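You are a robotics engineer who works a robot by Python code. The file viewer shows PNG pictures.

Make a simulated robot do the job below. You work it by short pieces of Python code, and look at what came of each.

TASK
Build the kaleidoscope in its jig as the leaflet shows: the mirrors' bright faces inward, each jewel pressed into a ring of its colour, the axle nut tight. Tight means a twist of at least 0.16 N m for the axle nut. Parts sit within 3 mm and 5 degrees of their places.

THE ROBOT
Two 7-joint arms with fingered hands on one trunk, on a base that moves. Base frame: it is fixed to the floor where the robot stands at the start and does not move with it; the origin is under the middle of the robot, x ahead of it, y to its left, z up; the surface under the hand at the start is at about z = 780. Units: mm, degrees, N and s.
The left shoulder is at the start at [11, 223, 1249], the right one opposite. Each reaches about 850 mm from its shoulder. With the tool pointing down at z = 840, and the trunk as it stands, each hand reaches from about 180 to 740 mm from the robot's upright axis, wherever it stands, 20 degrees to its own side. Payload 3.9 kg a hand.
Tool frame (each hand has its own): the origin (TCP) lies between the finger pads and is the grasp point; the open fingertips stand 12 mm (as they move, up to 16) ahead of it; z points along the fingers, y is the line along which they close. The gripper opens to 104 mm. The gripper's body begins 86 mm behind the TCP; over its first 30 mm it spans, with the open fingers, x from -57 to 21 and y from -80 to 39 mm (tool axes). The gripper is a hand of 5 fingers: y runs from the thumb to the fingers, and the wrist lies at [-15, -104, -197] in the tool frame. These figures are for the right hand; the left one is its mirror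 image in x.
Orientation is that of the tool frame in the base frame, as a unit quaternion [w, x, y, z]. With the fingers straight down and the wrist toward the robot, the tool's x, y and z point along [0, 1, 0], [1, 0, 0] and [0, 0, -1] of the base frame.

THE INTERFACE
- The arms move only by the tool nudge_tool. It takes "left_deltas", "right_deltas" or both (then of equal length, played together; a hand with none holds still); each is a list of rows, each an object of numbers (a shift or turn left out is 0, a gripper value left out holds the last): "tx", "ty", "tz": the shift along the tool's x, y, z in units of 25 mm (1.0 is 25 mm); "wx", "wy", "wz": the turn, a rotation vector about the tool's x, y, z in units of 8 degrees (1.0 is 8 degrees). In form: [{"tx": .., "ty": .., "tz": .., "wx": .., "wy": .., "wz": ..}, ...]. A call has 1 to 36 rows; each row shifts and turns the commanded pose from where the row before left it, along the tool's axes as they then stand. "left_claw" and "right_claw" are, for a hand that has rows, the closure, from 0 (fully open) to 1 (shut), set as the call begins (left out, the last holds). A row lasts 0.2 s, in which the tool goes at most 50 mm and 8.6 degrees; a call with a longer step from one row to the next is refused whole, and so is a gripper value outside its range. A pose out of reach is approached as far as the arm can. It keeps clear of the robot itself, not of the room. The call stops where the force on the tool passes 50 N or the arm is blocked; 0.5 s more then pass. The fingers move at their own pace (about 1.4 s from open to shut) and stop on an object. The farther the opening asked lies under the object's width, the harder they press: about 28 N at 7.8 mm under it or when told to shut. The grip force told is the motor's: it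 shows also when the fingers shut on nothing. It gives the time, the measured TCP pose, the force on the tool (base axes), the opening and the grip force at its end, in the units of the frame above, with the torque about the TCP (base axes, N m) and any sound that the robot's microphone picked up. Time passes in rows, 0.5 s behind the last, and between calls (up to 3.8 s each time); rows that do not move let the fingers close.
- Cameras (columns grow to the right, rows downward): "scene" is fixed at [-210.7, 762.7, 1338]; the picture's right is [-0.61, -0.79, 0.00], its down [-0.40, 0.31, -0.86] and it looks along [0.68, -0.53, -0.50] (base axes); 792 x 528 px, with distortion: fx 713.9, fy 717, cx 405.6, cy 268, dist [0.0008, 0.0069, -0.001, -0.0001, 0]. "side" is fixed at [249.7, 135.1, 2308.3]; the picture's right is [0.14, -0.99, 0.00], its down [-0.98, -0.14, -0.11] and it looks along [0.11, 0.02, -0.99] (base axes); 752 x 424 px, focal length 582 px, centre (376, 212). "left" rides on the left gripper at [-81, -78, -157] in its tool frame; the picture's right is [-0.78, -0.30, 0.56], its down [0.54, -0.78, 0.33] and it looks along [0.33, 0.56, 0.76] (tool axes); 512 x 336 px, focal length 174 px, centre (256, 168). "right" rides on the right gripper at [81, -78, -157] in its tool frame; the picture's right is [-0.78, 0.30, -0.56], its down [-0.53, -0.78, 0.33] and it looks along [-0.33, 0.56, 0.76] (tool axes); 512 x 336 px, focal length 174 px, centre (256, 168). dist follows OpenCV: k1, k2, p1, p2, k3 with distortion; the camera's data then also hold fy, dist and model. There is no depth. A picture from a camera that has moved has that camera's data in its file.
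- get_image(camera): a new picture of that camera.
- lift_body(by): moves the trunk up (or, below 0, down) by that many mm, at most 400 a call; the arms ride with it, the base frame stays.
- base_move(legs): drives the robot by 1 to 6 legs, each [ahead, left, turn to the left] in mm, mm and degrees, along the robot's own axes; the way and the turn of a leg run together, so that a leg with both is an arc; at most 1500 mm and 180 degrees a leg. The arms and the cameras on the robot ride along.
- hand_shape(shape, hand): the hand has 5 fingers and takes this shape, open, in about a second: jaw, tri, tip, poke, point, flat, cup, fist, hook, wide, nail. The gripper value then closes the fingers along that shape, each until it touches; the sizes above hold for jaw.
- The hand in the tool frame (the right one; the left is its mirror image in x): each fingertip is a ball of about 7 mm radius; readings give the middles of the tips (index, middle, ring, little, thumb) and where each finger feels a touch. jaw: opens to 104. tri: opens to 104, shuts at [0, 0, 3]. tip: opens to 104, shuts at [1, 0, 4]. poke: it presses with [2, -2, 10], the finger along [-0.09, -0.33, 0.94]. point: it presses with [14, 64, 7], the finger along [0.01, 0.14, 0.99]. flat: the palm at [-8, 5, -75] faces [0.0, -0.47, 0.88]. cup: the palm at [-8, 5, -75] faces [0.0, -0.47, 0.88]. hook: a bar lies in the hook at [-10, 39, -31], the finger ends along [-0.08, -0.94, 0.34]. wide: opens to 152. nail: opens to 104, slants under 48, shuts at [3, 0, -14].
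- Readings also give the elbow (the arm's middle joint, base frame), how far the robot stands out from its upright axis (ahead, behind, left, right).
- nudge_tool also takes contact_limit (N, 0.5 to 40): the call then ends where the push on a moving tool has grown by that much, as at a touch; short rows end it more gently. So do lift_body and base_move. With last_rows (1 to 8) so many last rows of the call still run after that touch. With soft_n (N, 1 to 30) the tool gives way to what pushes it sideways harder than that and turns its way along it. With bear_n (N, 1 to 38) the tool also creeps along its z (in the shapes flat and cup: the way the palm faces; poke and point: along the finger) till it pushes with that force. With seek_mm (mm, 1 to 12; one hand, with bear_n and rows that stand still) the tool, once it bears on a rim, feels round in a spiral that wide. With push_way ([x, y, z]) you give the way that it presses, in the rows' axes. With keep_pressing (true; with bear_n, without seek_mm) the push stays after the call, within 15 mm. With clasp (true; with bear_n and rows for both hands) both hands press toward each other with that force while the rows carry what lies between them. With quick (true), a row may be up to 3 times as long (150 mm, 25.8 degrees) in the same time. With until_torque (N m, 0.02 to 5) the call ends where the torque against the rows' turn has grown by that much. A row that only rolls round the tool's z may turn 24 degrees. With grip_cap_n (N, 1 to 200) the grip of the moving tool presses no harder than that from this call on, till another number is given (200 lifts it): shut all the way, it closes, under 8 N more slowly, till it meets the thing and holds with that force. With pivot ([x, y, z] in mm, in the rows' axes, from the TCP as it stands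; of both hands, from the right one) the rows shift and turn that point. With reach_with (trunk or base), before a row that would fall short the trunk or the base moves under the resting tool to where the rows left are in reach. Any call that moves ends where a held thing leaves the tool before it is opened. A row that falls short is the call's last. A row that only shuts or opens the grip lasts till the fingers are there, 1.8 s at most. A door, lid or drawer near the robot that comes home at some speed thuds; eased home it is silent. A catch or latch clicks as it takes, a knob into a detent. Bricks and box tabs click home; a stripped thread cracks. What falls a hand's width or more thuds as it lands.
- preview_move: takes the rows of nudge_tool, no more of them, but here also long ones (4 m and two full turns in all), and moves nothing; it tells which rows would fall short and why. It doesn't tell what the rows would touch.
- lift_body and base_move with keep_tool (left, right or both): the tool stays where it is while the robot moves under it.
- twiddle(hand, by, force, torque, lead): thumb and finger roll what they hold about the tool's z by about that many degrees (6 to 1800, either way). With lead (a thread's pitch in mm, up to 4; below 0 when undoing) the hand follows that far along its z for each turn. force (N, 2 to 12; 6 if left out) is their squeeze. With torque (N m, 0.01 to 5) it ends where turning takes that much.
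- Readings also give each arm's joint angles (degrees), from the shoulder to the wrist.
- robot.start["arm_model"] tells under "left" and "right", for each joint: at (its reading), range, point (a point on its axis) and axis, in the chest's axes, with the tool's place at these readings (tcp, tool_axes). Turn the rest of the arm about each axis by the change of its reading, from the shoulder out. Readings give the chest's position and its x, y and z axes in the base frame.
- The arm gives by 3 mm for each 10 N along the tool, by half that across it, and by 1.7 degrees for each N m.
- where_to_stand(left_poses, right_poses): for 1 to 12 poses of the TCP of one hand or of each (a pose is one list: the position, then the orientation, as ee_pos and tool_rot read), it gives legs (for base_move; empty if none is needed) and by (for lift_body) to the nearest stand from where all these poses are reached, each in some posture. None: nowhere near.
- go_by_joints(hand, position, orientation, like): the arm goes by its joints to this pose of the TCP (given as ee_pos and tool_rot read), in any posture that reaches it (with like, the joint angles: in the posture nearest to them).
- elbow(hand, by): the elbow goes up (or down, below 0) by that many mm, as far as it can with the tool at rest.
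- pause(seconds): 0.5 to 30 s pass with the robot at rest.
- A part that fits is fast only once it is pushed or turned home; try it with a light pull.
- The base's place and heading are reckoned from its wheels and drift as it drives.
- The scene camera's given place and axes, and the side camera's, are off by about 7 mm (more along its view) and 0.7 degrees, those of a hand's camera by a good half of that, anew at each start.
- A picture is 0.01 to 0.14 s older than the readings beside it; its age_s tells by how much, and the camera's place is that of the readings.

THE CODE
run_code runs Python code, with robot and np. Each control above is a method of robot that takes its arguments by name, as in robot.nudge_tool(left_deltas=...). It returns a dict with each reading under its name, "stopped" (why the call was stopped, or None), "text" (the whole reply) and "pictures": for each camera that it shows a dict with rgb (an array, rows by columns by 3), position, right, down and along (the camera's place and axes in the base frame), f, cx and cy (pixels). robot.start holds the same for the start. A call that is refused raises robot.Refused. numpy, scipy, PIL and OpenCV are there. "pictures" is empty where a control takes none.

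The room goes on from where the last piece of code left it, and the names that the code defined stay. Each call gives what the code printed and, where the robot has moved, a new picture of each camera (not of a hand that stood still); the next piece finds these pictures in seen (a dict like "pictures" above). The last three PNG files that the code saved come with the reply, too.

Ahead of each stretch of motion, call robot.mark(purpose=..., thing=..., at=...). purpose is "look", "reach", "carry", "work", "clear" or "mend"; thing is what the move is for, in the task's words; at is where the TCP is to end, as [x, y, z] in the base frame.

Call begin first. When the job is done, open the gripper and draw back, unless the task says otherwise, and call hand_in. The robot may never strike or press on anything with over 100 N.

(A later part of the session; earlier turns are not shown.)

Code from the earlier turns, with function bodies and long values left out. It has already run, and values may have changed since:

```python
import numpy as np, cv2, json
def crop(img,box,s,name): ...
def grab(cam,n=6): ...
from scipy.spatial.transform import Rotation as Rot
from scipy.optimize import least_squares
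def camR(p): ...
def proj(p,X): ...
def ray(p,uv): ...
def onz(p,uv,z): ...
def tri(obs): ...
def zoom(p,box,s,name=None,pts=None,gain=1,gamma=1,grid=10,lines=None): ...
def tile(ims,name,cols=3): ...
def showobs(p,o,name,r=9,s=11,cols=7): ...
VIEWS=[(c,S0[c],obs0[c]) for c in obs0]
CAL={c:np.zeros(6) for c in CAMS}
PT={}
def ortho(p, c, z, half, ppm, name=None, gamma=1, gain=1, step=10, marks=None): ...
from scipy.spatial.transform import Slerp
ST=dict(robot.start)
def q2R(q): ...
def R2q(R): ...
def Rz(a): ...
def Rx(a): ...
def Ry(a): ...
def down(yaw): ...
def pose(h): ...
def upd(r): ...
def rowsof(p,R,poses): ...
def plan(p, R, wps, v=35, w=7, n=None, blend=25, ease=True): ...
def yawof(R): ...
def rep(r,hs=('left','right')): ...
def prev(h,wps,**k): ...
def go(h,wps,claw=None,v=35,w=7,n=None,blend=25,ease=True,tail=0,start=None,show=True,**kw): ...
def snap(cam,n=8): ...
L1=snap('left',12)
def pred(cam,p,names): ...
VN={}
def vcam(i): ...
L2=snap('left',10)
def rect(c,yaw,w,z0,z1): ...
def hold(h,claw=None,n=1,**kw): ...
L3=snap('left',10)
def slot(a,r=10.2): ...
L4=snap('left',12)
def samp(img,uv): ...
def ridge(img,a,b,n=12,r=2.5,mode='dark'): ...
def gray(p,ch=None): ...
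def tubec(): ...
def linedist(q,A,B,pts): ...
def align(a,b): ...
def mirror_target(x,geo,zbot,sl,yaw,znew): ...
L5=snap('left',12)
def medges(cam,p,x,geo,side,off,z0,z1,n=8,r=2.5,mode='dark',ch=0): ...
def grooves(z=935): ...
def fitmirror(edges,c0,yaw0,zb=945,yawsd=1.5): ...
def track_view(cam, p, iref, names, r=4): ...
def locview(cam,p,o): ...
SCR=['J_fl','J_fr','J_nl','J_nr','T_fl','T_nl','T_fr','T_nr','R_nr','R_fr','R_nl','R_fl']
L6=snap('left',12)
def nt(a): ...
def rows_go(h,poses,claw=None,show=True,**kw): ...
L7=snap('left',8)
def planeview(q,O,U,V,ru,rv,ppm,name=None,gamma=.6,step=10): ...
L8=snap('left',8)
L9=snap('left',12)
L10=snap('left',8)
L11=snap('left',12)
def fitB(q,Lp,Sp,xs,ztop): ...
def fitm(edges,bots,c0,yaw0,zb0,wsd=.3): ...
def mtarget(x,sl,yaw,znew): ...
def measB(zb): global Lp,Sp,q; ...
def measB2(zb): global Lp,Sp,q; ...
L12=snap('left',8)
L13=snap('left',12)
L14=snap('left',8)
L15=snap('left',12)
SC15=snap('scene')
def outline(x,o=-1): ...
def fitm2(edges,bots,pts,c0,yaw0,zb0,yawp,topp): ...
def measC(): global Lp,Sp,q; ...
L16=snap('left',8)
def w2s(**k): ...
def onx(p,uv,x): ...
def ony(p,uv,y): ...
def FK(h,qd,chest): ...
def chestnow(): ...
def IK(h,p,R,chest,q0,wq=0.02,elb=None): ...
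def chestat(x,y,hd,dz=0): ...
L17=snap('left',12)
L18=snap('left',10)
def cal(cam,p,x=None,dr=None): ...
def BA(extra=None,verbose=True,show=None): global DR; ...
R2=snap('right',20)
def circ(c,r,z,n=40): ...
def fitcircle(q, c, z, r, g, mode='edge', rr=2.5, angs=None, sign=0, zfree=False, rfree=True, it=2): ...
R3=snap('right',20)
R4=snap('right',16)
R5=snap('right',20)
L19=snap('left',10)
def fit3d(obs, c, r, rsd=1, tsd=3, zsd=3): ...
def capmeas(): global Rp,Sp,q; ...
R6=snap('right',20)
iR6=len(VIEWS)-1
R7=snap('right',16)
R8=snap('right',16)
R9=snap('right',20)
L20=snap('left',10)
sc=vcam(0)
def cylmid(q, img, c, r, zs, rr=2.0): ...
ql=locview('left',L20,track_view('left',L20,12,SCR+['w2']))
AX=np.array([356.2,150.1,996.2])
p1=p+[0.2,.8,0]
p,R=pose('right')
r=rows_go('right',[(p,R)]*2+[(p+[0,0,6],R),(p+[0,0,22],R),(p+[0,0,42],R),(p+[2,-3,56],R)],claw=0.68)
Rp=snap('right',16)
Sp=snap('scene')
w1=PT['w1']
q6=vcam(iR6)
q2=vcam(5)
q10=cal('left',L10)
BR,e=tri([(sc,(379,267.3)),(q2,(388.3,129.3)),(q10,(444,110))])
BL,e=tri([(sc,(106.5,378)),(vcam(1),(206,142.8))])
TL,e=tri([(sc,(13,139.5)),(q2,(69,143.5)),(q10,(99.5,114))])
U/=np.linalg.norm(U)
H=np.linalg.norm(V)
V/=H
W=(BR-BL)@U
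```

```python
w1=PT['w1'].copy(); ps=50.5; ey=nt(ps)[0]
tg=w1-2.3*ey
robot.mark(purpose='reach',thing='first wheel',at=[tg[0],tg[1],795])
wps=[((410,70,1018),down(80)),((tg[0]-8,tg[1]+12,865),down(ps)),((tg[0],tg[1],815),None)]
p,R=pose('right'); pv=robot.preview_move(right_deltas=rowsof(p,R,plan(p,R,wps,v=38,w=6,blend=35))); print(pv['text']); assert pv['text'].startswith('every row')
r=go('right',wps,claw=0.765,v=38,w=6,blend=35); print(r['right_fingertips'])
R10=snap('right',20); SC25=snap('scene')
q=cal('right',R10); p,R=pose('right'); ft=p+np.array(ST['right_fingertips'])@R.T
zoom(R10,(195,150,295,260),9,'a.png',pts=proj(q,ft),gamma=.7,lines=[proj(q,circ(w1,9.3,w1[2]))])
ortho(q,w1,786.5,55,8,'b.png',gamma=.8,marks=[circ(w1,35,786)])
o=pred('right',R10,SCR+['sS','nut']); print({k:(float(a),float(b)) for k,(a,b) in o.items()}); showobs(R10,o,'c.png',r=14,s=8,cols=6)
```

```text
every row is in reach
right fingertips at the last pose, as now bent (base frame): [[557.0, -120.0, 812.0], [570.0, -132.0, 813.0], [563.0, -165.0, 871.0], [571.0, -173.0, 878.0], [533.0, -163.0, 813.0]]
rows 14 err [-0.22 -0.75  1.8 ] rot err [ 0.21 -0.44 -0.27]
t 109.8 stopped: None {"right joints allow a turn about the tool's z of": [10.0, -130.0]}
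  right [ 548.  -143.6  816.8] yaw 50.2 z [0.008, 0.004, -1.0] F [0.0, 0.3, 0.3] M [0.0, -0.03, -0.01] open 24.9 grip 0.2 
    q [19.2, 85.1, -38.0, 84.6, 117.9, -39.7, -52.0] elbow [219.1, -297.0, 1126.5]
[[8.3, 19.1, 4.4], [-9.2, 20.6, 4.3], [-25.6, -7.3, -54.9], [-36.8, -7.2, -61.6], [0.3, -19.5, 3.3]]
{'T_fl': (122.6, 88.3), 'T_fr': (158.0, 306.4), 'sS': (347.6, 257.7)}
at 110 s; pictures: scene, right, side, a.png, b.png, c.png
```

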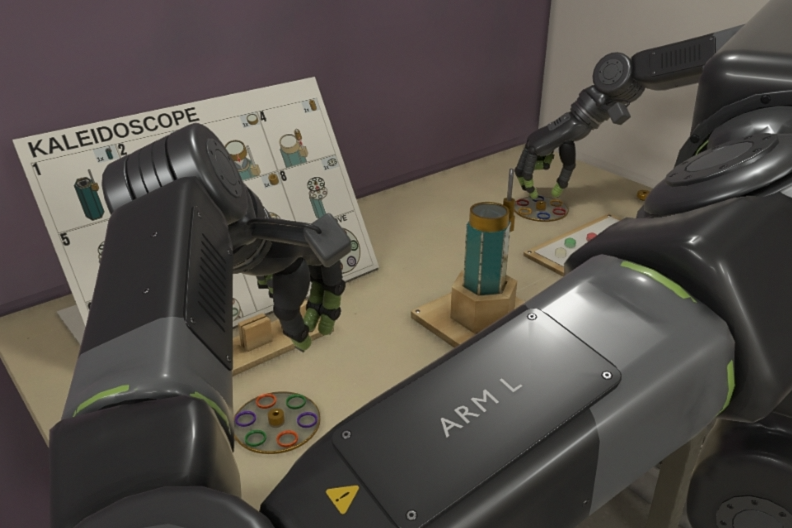

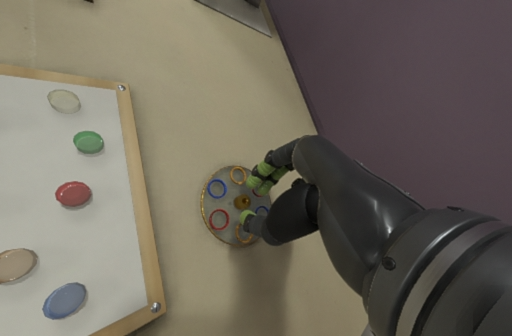

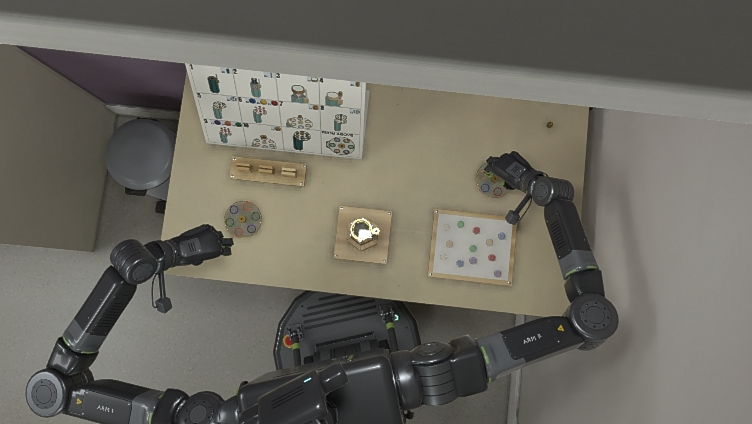

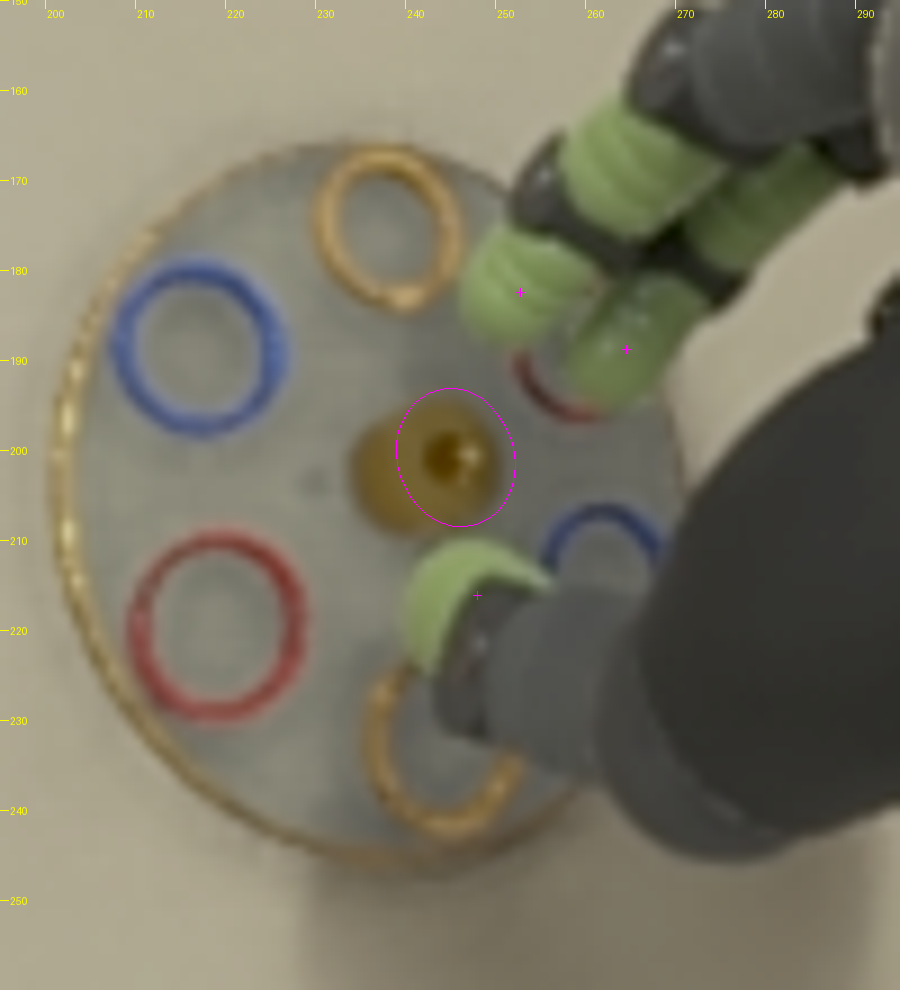

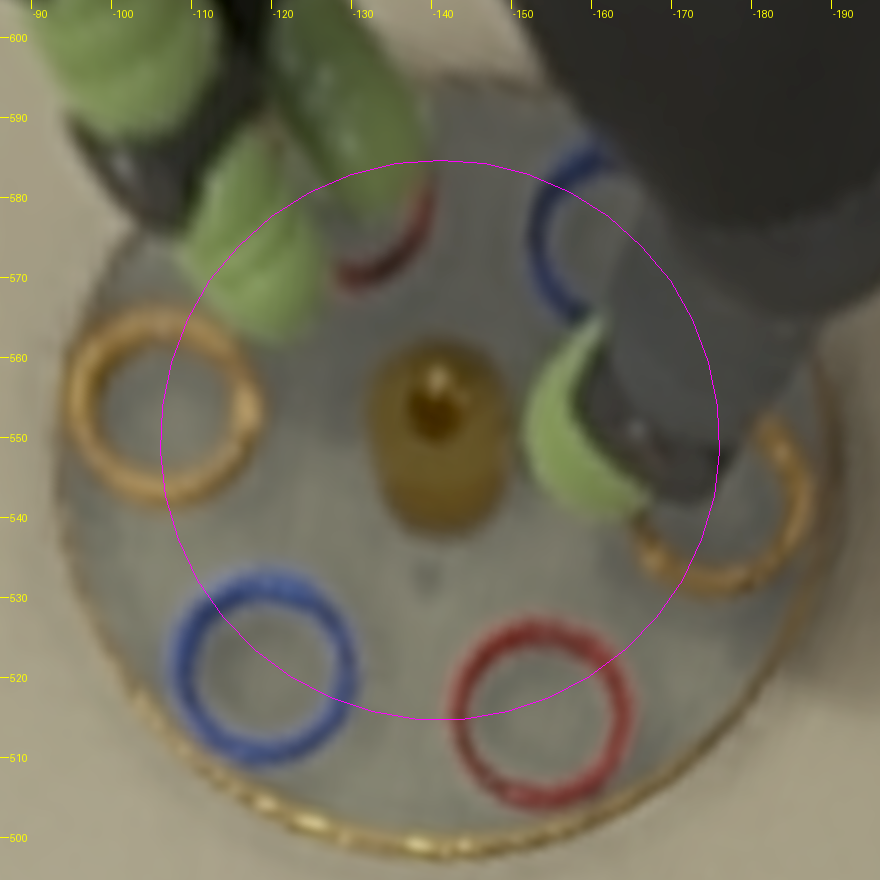

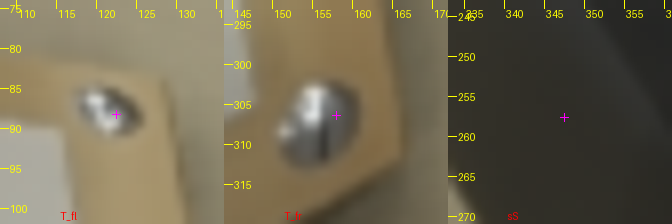

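```python
VIEWS.append(('right',R10,{'T_fl':(121.7,87.9),'T_fr':(155.7,307.6),'w1':(245.0,200.8)})); iR10=len(VIEWS)-1
def intool(c,p):
    st=p['st']; P0=np.array(st[c+'_ee_pos']); R=q2R(st[c+'_tool_rot']); return R.T@(p['position']-P0), camR(p)@R
MOUNT={}
for c,L in (('left',[L1,L2,L3,L4,L5,L6,L7,L8,L9,L10,L11,L12,L13,L14,L15,L16,L17,L18,L19,L20]),('right',[R2,R3,R4,R5,R6,R7,R8,R9,R10])):
    T=[intool(c,p) for p in L]; t=np.array([a for a,b in T]); rm=Rot.from_matrix([b for a,b in T]).mean()
    dr=np.array([np.degrees((Rot.from_matrix(b)*rm.inv()).as_rotvec()) for a,b in T]); print(c,t.mean(0),t.std(0),dr.std(0)); MOUNT[c]=(t.mean(0),rm.as_matrix())
def fromtool(c,p,w=1.0):
    st=p['st']; P0=np.array(st[c+'_ee_pos']); R=q2R(st[c+'_tool_rot']); t,M=MOUNT[c]; q=dict(p)
    q['position']=w*(P0+R@t)+(1-w)*p['position']; Rm=Slerp([0,1],Rot.from_matrix([camR(p),M@R.T]))(w).as_matrix(); q['right'],q['down'],q['along']=Rm; return q
V0=list(VIEWS)
for w in (0,.5,1):
    VIEWS[:]=[(c,fromtool(c,p,w) if 'st' in p and c in MOUNT else p,o) for c,p,o in V0]
    BA(verbose=False); v=np.array([VN[i] for i in VN if 'st' in V0[i][1]]); print(w,'view noise',np.sqrt((v**2).mean(0)), np.sum((v/np.array([.5,.5,.5,.1,.1,.1]))**2), PT['w1'],CAL['right'],CAL['left'])
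```

```text
left [ -82.03  -78.39 -156.47] [0.68 0.94 0.83] [0.08 0.09 0.08]
right [  80.38  -77.94 -157.34] [0.46 0.33 0.53] [0.07 0.09 0.06]
rms 0.14216015922038502
[(7, 'left', 'H5', array([ 0.05, -0.87]))]
0 view noise [0.21 0.33 0.27 0.04 0.07 0.04] 21.65899221586373 [ 549.21 -141.37  794.52] [-0.34 -0.78 -2.7   0.16 -0.03  0.05] [ 1.43  2.59  7.64  0.34 -0.22  0.27]
rms 0.13984657742465958
[(7, 'left', 'H5', array([ 0.04, -0.89]))]
0.5 view noise [0.15 0.24 0.24 0.04 0.05 0.03] 13.802490863827574 [ 549.69 -141.04  794.55] [-0.41 -1.01 -2.42  0.17 -0.08  0.06] [ 1.04  2.63  7.83  0.31 -0.2   0.27]
rms 0.14054919454396217
[(7, 'left', 'H5', array([ 0.03, -0.91]))]
1 view noise [0.19 0.19 0.26 0.05 0.05 0.04] 15.355755888126314 [ 550.15 -140.72  794.6 ] [-0.48 -1.23 -2.17  0.19 -0.12  0.07] [ 0.64  2.66  8.01  0.29 -0.19  0.26]
at 110 s; pictures: none, as the robot has not moved
```

```python
VIEWS[:]=[(c,fromtool(c,p,.6) if 'st' in p and c in MOUNT else p,o) for c,p,o in V0]
BA(verbose=False); sc=vcam(0); w1=PT['w1'].copy(); print(w1,PT['axle'])
AX=PT['axle']+[.6,0,0]
def snap(cam,n=8):
    p=grab(cam,n); p['st']=dict(ST)
    return fromtool(cam,p,.6) if cam in MOUNT else p
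tg=w1-2.3*ey; p,R=pose('right'); R1_=down(ps)
r=rows_go('right',[(np.r_[tg[:2],z],R1_) for z in (812,807,802,799,797,795.5,794,792.5)],contact_limit=3); print(r.get('right_touch'))
R11=snap('right',16); q=cal('right',R11); p,R=pose('right'); ft=p+np.array(ST['right_fingertips'])@R.T
zoom(R11,(205,150,295,250),10,'a.png',pts=proj(q,ft),gamma=.7,lines=[proj(q,circ(w1,9,w1[2]))])
```

```text
rms 0.13992330974035616
[(7, 'left', 'H5', array([ 0.04, -0.9 ]))]
[ 549.78 -140.97  794.56] [355.91 150.4  996.06]
err [ 1.28 -1.25  3.  ]
t 112.0 stopped: stopped in row 8 (right hand): the force on the tool changed by as much as was asked; the commanded pose now lies on the row's line, as far along as the tool got {"right joints allow a turn about the tool's z of": [10.0, -130.0], 'stopped in row 8 (right hand)': "the force on the tool changed by as much as was asked; the commanded pose now lies on the row's line, as far along as the tool got"}
  right [ 549.6 -144.   795.5] yaw 50.5 z [-0.0, -0.006, -1.0] F [0.3, -0.1, 1.2] M [0.02, -0.01, -0.02] open 24.8 grip 0.0 
    q [18.9, 82.4, -38.3, 82.5, 116.1, -39.4, -52.7] elbow [222.1, -291.7, 1112.3]
None
at 112 s; pictures: scene, right, side, a.png
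```

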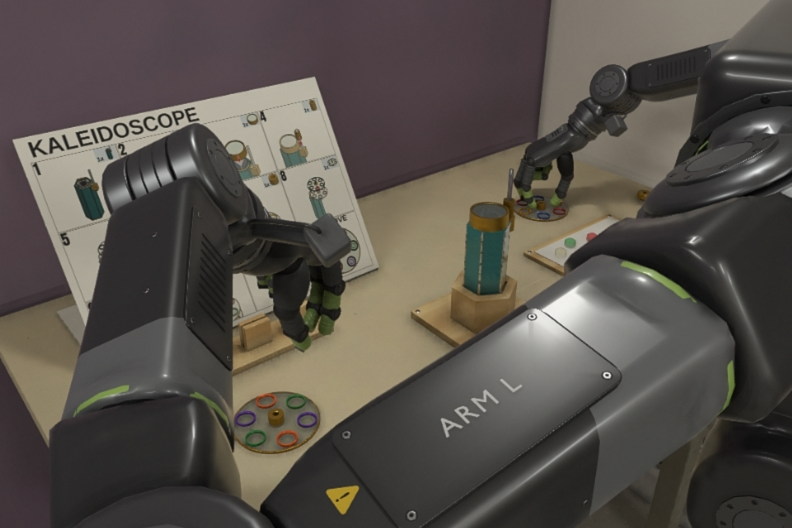

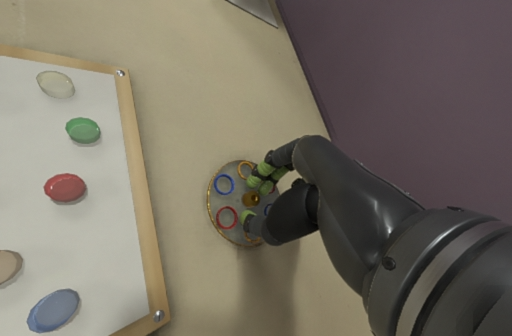

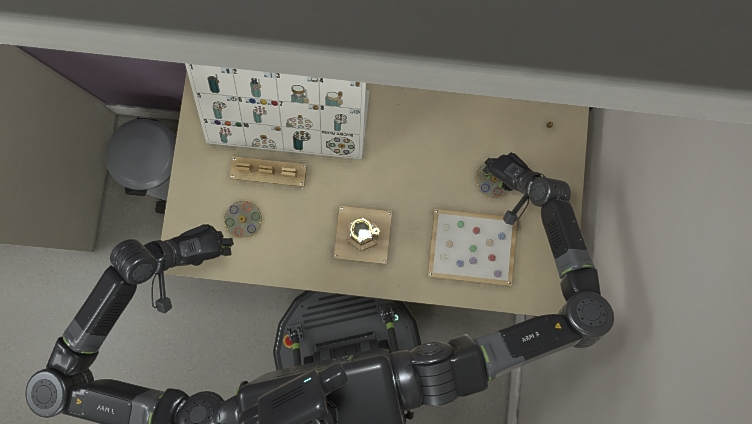

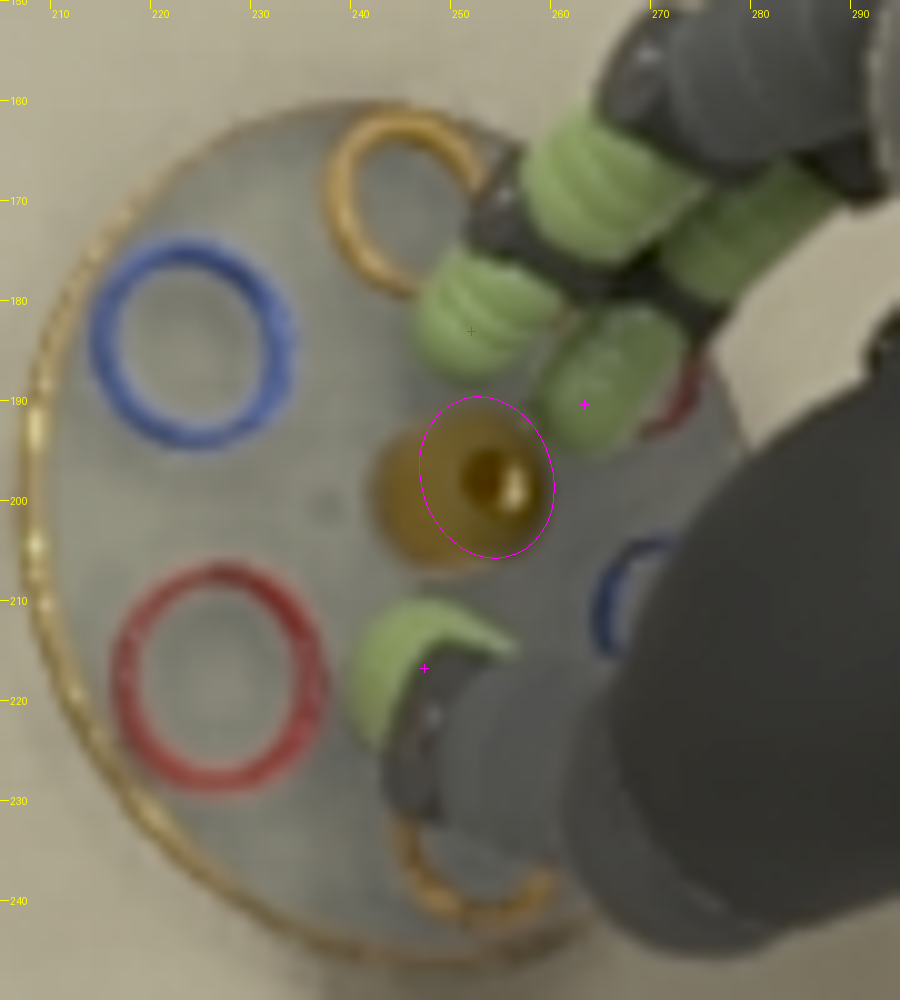

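```python
r=hold('right',claw=1,n=3,grip_cap_n=7.5)
R12=snap('right',16); q=cal('right',R12); p,R=pose('right'); ft=p+np.array(ST['right_fingertips'])@R.T
zoom(R12,(205,150,295,250),10,'a.png',pts=proj(q,ft),gamma=.7,lines=[proj(q,circ(w1,9,w1[2]))])
```

```text
t 114.0 stopped: None {'left_mean force': [-0.12, -0.09, 0.0], 'right_mean force': [0.08, 0.08, -0.11], 'right_touch': [[4.9, 7.0, 3.9], [-3.7, 8.5, 4.5], None, None, [-1.2, -8.3, 2.3]], "right joints allow a turn about the tool's z of": [10.0, -130.0]}
  right [ 550.3 -142.6  795.1] yaw 50.4 z [0.001, -0.004, -1.0] F [0.3, -0.1, 0.1] M [0.01, 0.0, -0.01] open 12.5 grip 4.9 
    q [19.0, 82.4, -38.4, 82.6, 115.9, -39.4, -52.5] elbow [222.1, -291.7, 1112.3]
  tips [[7.8, 11.2, 3.5], [-8.1, 10.7, 3.8], [-24.8, -6.0, -63.6], [-36.3, -6.7, -68.3], [0.1, -14.0, 2.2]]
at 114 s; pictures: scene, right, side, a.png
```

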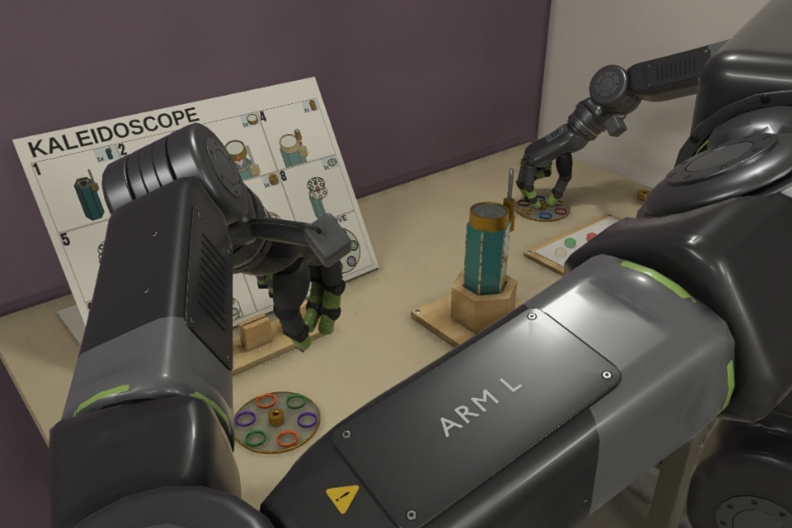

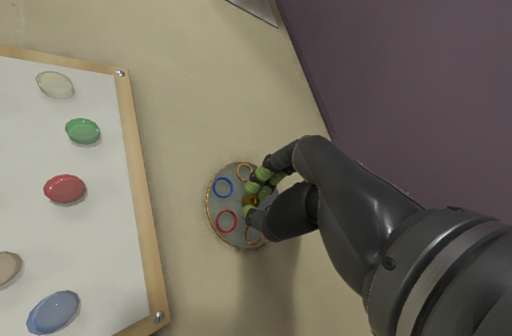

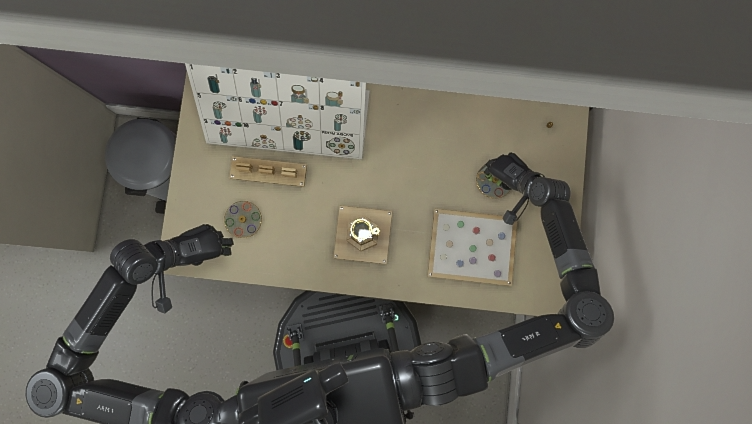

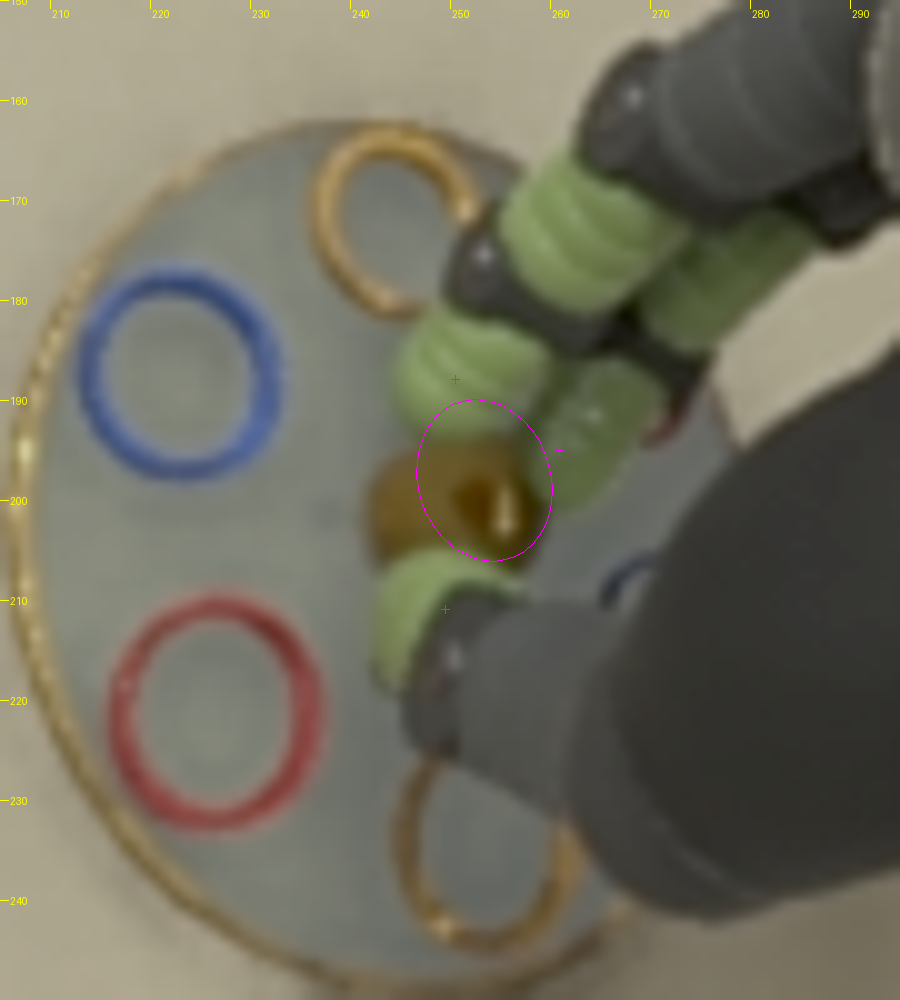

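```python
robot.mark(purpose='carry',thing='first wheel',at=[AX[0],AX[1],968])
p,R=pose('right')
r=rows_go('right',[(p+[0,0,k],R) for k in (3,8,16,26)]); print(r.get('right_touch'),r['right_fingertips'])
R13=snap('right',16); SC26=snap('scene'); q=cal('right',R13); p,R=pose('right')
tile([zoom(R13,(200,150,290,255),8,gamma=.7),zoom(SC26,(505,160,580,225),11,gamma=.7)],'a.png')
d=R13['rgb'].astype(int)-R12['rgb']; zoom(np.clip(128+2*d,0,255).astype(np.uint8),(200,150,290,255),8,'b.png')
```

```text
err [-2.  -0.7 -0.7]
t 115.3 stopped: None {'right_touch': [[5.7, 6.2, 3.0], [-4.9, 6.7, 4.8], None, None, [-0.6, -7.8, 3.3]], "right joints allow a turn about the tool's z of": [10.0, -130.0]}
  right [ 548.3 -143.3  820.4] yaw 50.7 z [-0.006, 0.0, -1.0] F [0.3, 0.4, -0.4] M [0.0, -0.03, -0.05] open 9.0 grip 8.0 
    q [19.5, 85.2, -37.2, 84.6, 117.2, -41.5, -51.3] elbow [218.0, -298.7, 1128.5]
[[5.7, 6.2, 3.0], [-4.9, 6.7, 4.8], None, None, [-0.6, -7.8, 3.3]] [[8.3, 11.6, 4.3], [-9.0, 11.3, 4.3], [-25.2, -3.9, -65.3], [-36.6, -4.3, -70.3], [0.0, -12.4, 2.7]]
at 115 s; pictures: scene, right, side, a.png, b.png
```

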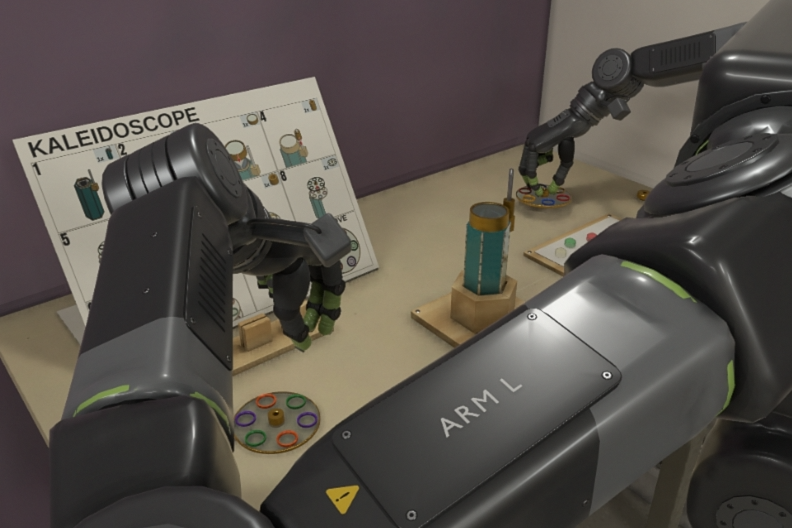

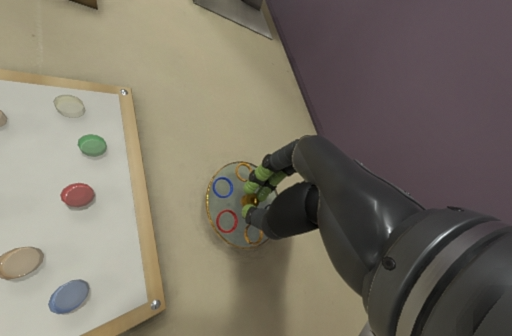

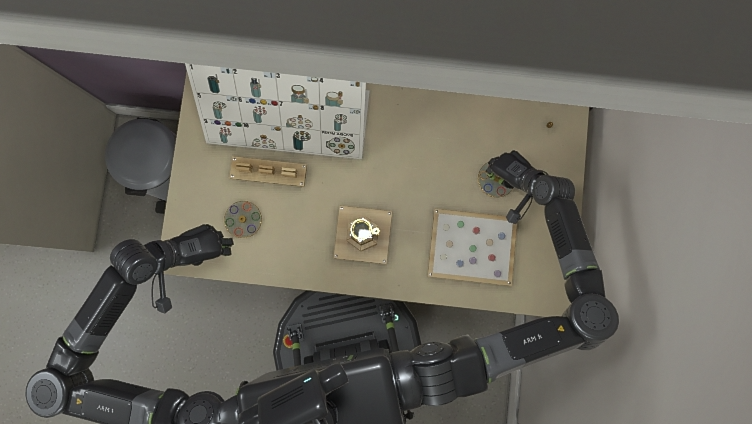

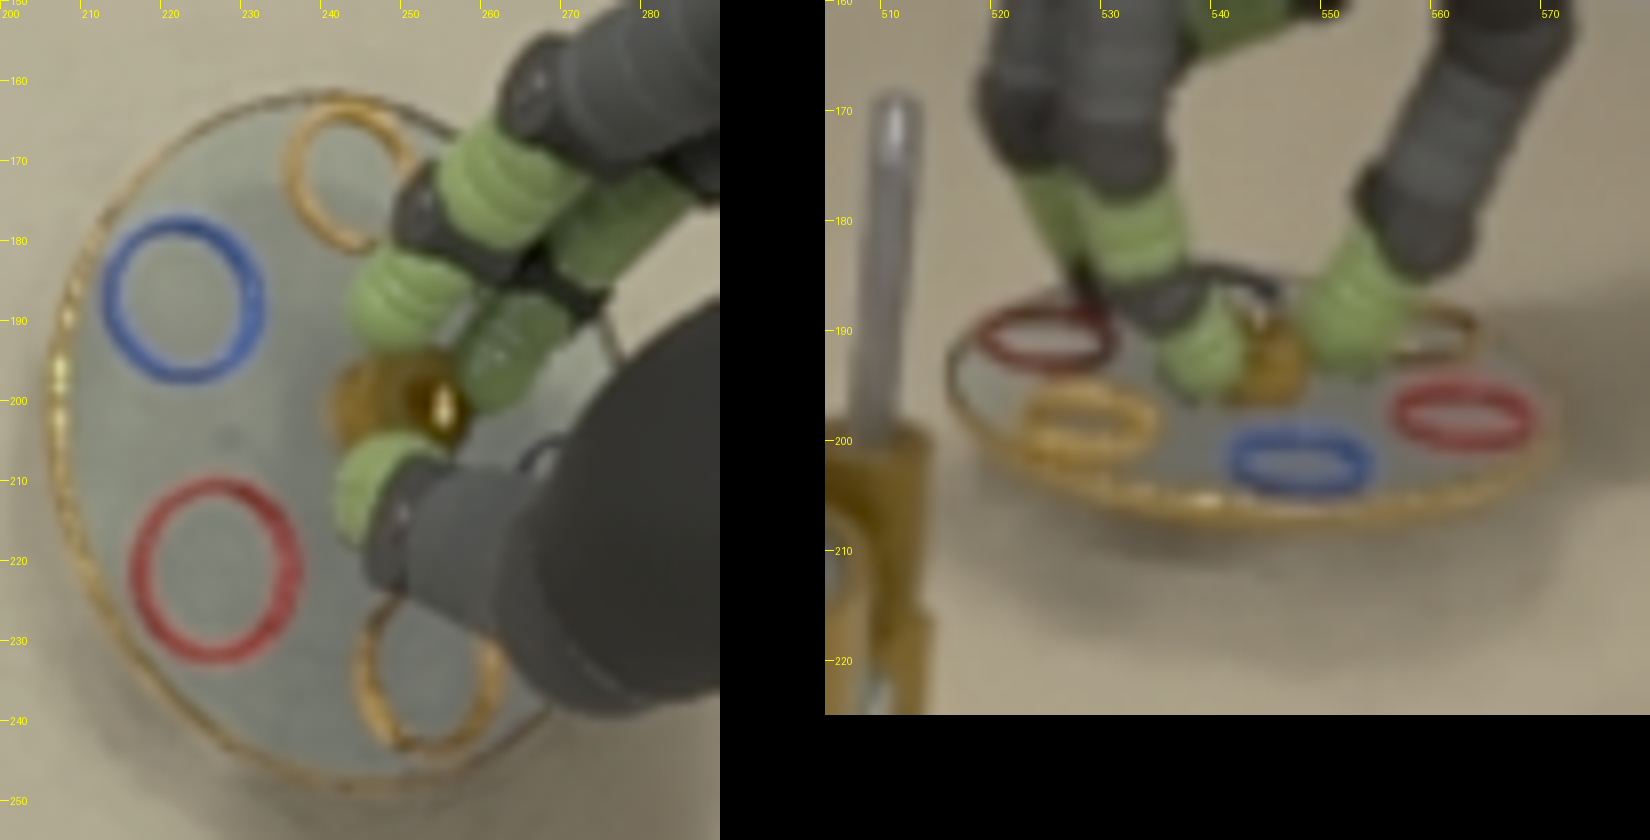

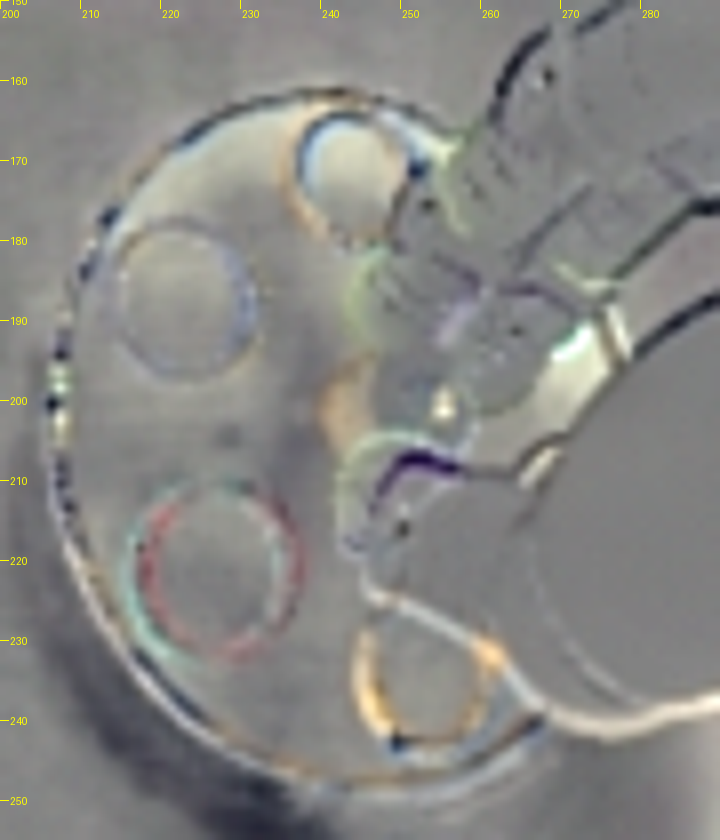

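```python
p,R=pose('right'); ps=121.5
wps=[(p+[-10,12,70],down(54)),((400,55,1034),down(105)),((AX[0],AX[1],1030),down(ps)),((AX[0],AX[1],1015),None)]
pv=robot.preview_move(right_deltas=rowsof(p,R,plan(p,R,wps,v=30,w=6,blend=30))); print(pv['text']); assert pv['text'].startswith('every row')
r=go('right',wps,v=30,w=6,blend=30); print(r.get('right_touch'),r['right_fingertips'])
R14=snap('right',20); SC27=snap('scene'); L21=snap('left',10)
q=cal('right',R14); p,R=pose('right')
o=pred('right',R14,SCR+['w2']); print({k:(float(a),float(b)) for k,(a,b) in o.items()}); showobs(R14,o,'c.png',r=10,s=10,cols=6)
zoom(R14,(195,150,290,255),10,'a.png',gamma=.7,lines=[proj(q,[AX,AX-[0,0,40]])])
zoom(SC27,(462,130,562,210),12,'b.png',gamma=.7,lines=[proj(sc,[AX,AX-[0,0,40]])])
```

```text
every row is in reach
right fingertips at the last pose, as now bent (base frame): [[344.0, 156.0, 1010.0], [359.0, 166.0, 1010.0], [381.0, 162.0, 1079.0], [391.0, 167.0, 1085.0], [364.0, 141.0, 1011.0]]
rows 18 err [ 1.49  0.3  -2.3 ] rot err [-0.39  0.13 -0.03]
t 120.2 stopped: None {'right_touch': [[5.9, 7.3, 3.6], [-5.1, 7.9, 4.4], None, None, [0.1, -8.0, 3.4]], "right joints allow a turn about the tool's z of": [70.0, -150.0]}
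  right [ 358.   150.7 1012.7] yaw 121.5 z [-0.002, -0.007, -1.0] F [0.1, -0.2, -0.1] M [0.02, 0.03, 0.0] open 8.5 grip 7.7 
    q [56.6, 50.5, -33.5, 119.2, 107.6, -95.8, -37.2] elbow [338.9, -170.5, 1045.7]
[[5.9, 7.3, 3.6], [-5.1, 7.9, 4.4], None, None, [0.1, -8.0, 3.4]] [[8.3, 11.6, 4.3], [-8.6, 9.8, 3.6], [-25.2, -3.9, -65.3], [-36.6, -4.3, -70.3], [0.0, -12.4, 2.7]]
{'J_fl': (244.5, 217.3), 'J_fr': (200.3, 255.0), 'J_nl': (217.3, 173.2), 'J_nr': (166.4, 200.7), 'T_fl': (137.5, 324.7), 'T_nl': (79.6, 232.8), 'R_nr': (281.5, 209.7), 'R_fr': (289.9, 223.4), 'R_nl': (310.5, 180.4), 'R_fl': (317.2, 191.3), 'w2': (288.5, 157.7)}
at 120 s; pictures: scene, right, side, c.png, a.png, b.png
```

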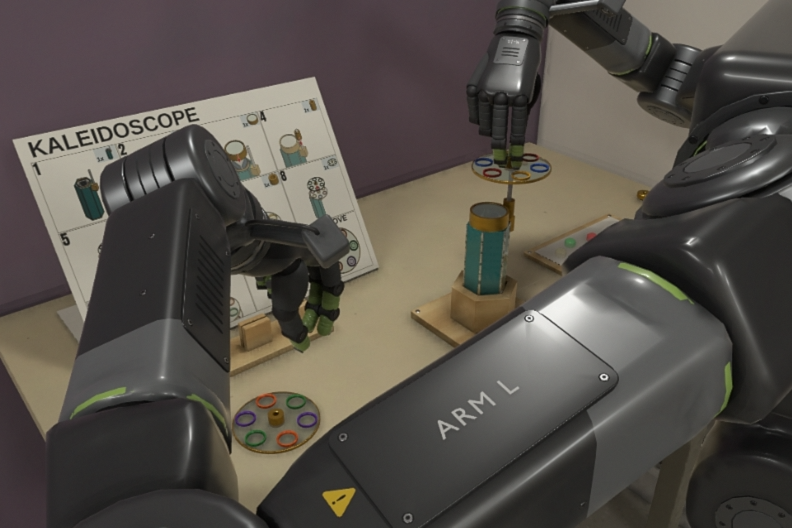

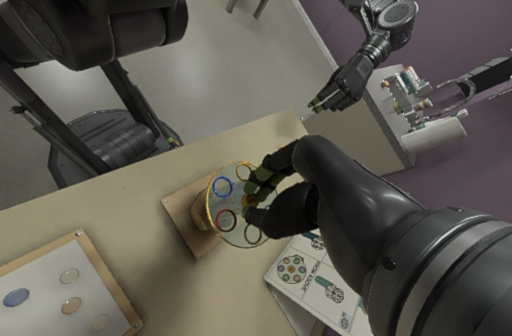

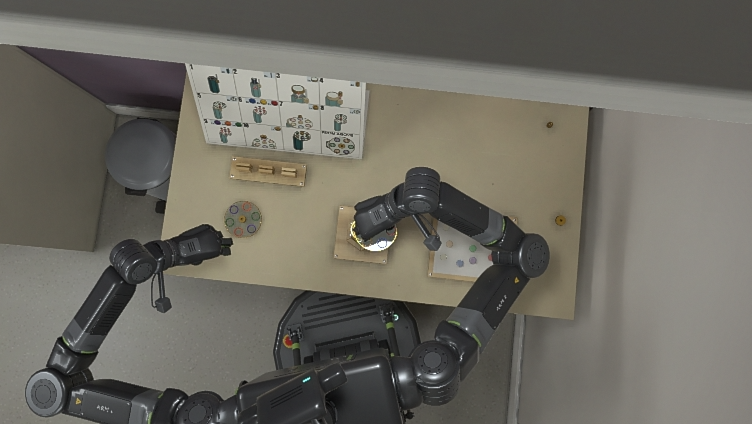

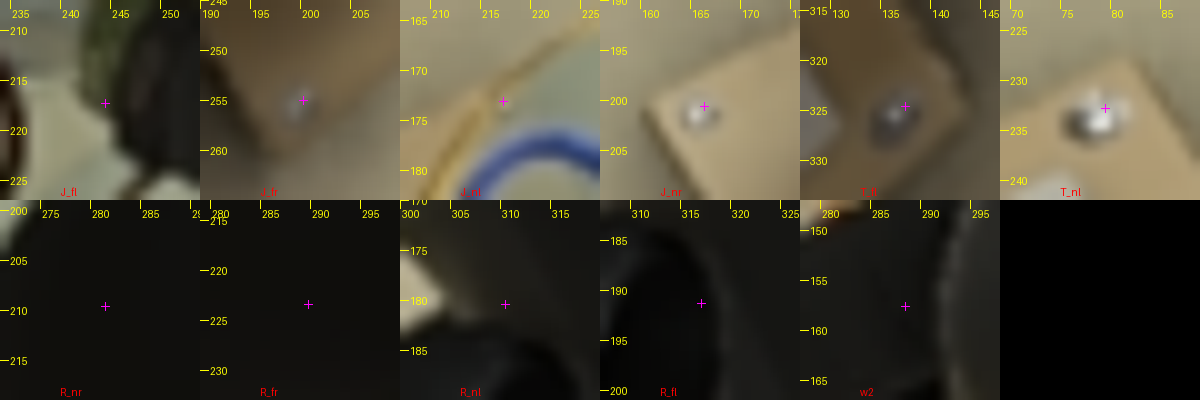

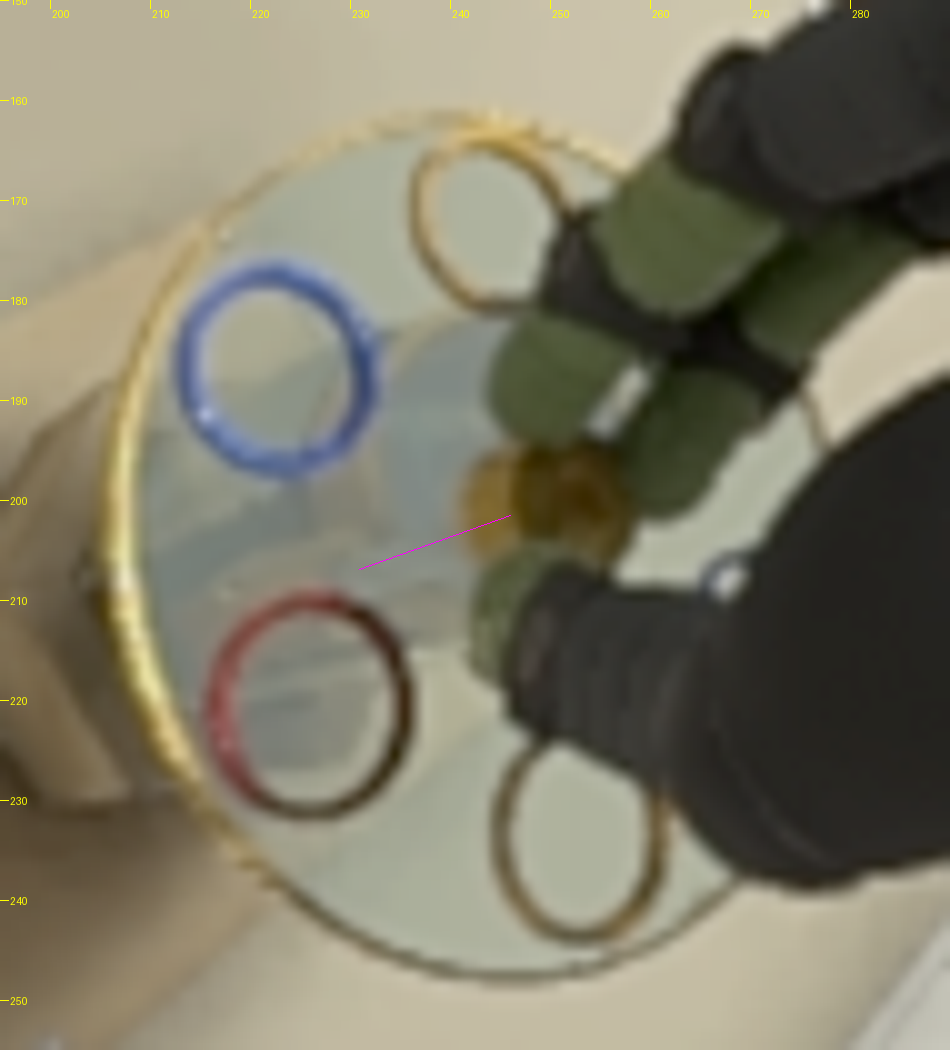

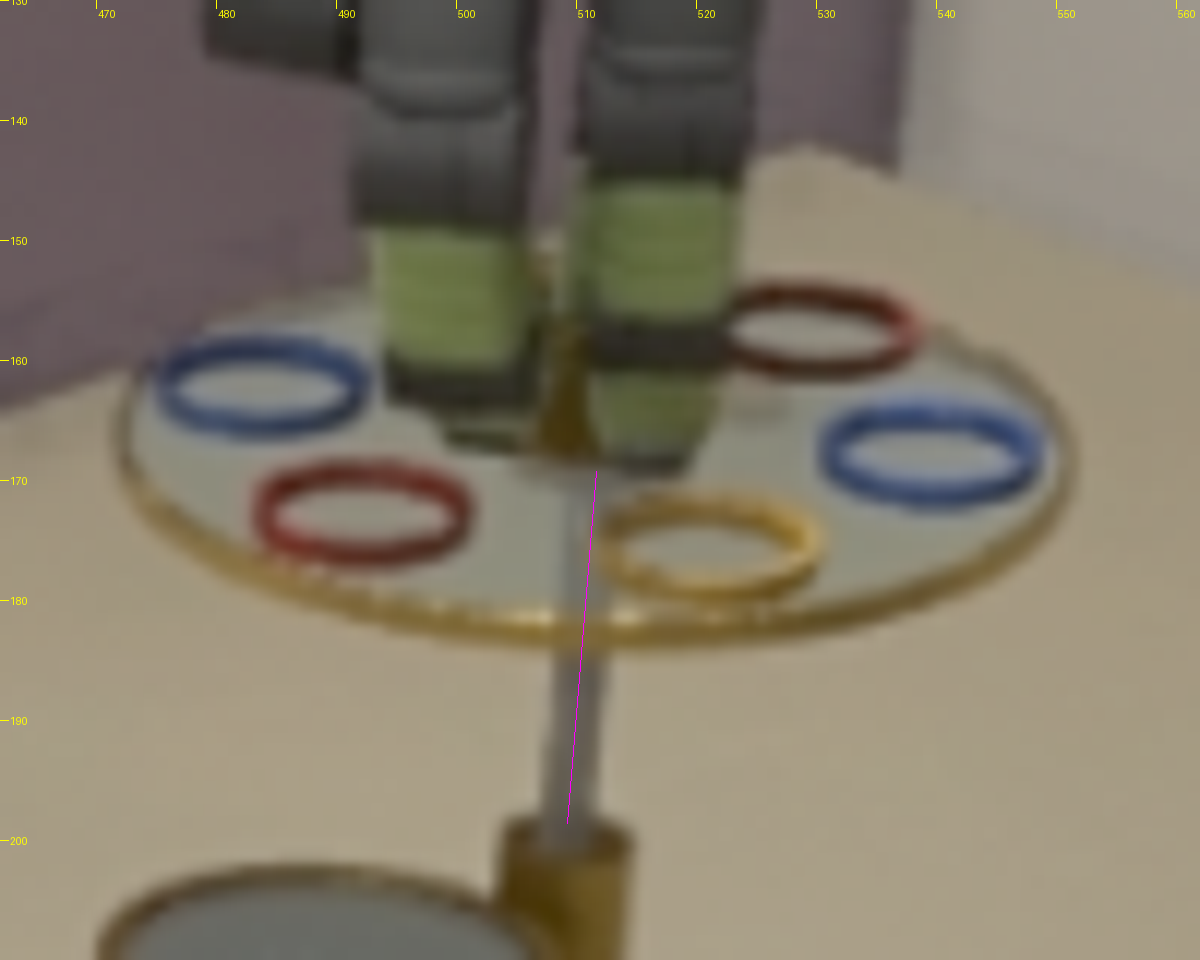

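```python
VIEWS.append(('right',R14,{'J_fr':(199.9,255.5),'J_nr':(166.0,201.5),'T_fl':(136.3,326.0),'T_nl':(78.6,233.9)})); iR14=len(VIEWS)-1
BA(verbose=False); sc=vcam(0); q=vcam(iR14)
RR=35.0; RM_=10.3
def wheelgeo(x):
    n=np.array([np.radians(x[3]),np.radians(x[4]),1]); n/=np.linalg.norm(n); A=align([0,0,1],n)
    return A,[x[:3]+A@(RR*nt(x[5]+60*k)[0]) for k in range(6)]
def ringpts(q,C,A,rr,step=15):
    img=q['rgb'].astype(float); ang=np.radians(np.arange(0,360,step)); D=np.c_[np.cos(ang),np.sin(ang),0*ang]@A.T
    U=proj(q,C+RM_*D); T=proj(q,C+RM_*D+.05*np.cross(A[:,2],D))-U; T/=np.linalg.norm(T,axis=1)[:,None]; N=np.c_[-T[:,1],T[:,0]]
    s=np.arange(-rr-2.2,rr+2.21,.1); P_=U[:,None]+s[None,:,None]*N[:,None]
    pr=np.stack([np.mean([samp(img[...,ch],P_+j*T[:,None]) for j in(-.6,0,.6)],0) for ch in range(3)],-1)
    k=22; mid=pr[:,k:-k]; a=np.linalg.norm(mid-pr[:,:-2*k],axis=2); b=np.linalg.norm(mid-pr[:,2*k:],axis=2); side=np.linalg.norm(pr[:,:-2*k]-pr[:,2*k:],axis=2)
    sc_=(a+b)/2-.7*side; i=np.argmax(sc_,1); ok=(sc_.max(1)>14)&(i>0)&(i<sc_.shape[1]-1)
    return (U+s[k:-k][i][:,None]*N)[ok]
def ringres(q,pts,C,n,r):
    x=(pts[:,0]-q['cx'])/q['f']; y=(pts[:,1]-q['cy'])/q.get('fy',q['f'])
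    D=np.array([ray(q,u) for u in pts]) if 'dist' in q else np.c_[x,y,np.ones(len(x))]@camR(q)
    W=q['position']+D*(((C-q['position'])@n)/(D@n))[:,None]; V=W-C; W2=C+V/np.linalg.norm(V,axis=1)[:,None]*r
    U=proj(q,W2); T=proj(q,W2+.01*np.cross(n,V))-U; T/=np.linalg.norm(T,axis=1)[:,None]
    return np.sum((U-pts)*np.c_[-T[:,1],T[:,0]],1)
def fitwheel(cams,x0,sd=(5,5,3,4,4,10),rrs=(3,1.8,1.2),skip=(),verbose=True):
    x=np.array(x0,float); sd=np.array(sd,float)
    for rr in rrs:
        A,Cs=wheelgeo(x); O=[(q,k,ringpts(q,Cs[k],A,rr)) for ci,q in enumerate(cams) for k in range(6) if (ci,k) not in skip and k not in skip]; O=[o for o in O if len(o[2])>=5]
        def res(x):
            A,Cs=wheelgeo(x); return np.r_[np.concatenate([ringres(q,pts,Cs[k],A[:,2],RM_)/.3 for q,k,pts in O]),(x-x0)/sd]
        s=least_squares(res,x,loss='cauchy'); x=s.x
    if verbose: print('wheel',x,'n',len(s.fun)-6,'med %.2f'%np.median(np.abs(s.fun)),'sd',np.sqrt(np.diag(np.linalg.inv(s.jac.T@s.jac))))
    return x,O
p,R=pose('right'); x0=np.r_[p+R@np.array([0,0,9]),0,0,91.35]
xw,O=fitwheel([q,sc],x0)
def drawO(cams,O,boxes,s): return [zoom(c,b,k,gamma=.7,pts=np.concatenate([o[2] for o in O if o[0] is c])) for c,b,k in zip(cams,boxes,s)]
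tile(drawO([q,sc],O,[(200,155,285,255),(465,140,560,195)],[8,10]),'a.png')
print('axle',cylmid(sc,SC27['rgb'],AX,3,[960,965,970]),AX)
ql=locview('left',L21,track_view('left',L21,12,SCR+['w2'])); print(cylmid(ql,L21['rgb'],AX,3,[962,970,978]))
```

```text
rms 0.14015094446361237
[(7, 'left', 'H5', array([ 0.04, -0.89]))]
wheel [ 357.13  151.44 1001.13    0.      0.     93.52] n 82 med 0.49 sd [0.12 0.19 0.36 4.   4.   0.19]
Traceback (most recent call last):
  File "code68", line 34, in <module>
    tile(drawO([q,sc],O,[(200,155,285,255),(465,140,560,195)],[8,10]),'a.png')
         ~~~~~^^^^^^^^^^^^^^^^^^^^^^^^^^^^^^^^^^^^^^^^^^^^^^^^^^^^^^^
  File "code68", line 33, in drawO
    def drawO(cams,O,boxes,s): return [zoom(c,b,k,gamma=.7,pts=np.concatenate([o[2] for o in O if o[0] is c])) for c,b,k in zip(cams,boxes,s)]
                                                               ~~~~~~~~~~~~~~^^^^^^^^^^^^^^^^^^^^^^^^^^^^^^^^
ValueError: need at least one array to concatenate
at 120 s; pictures: none, as the robot has not moved
```

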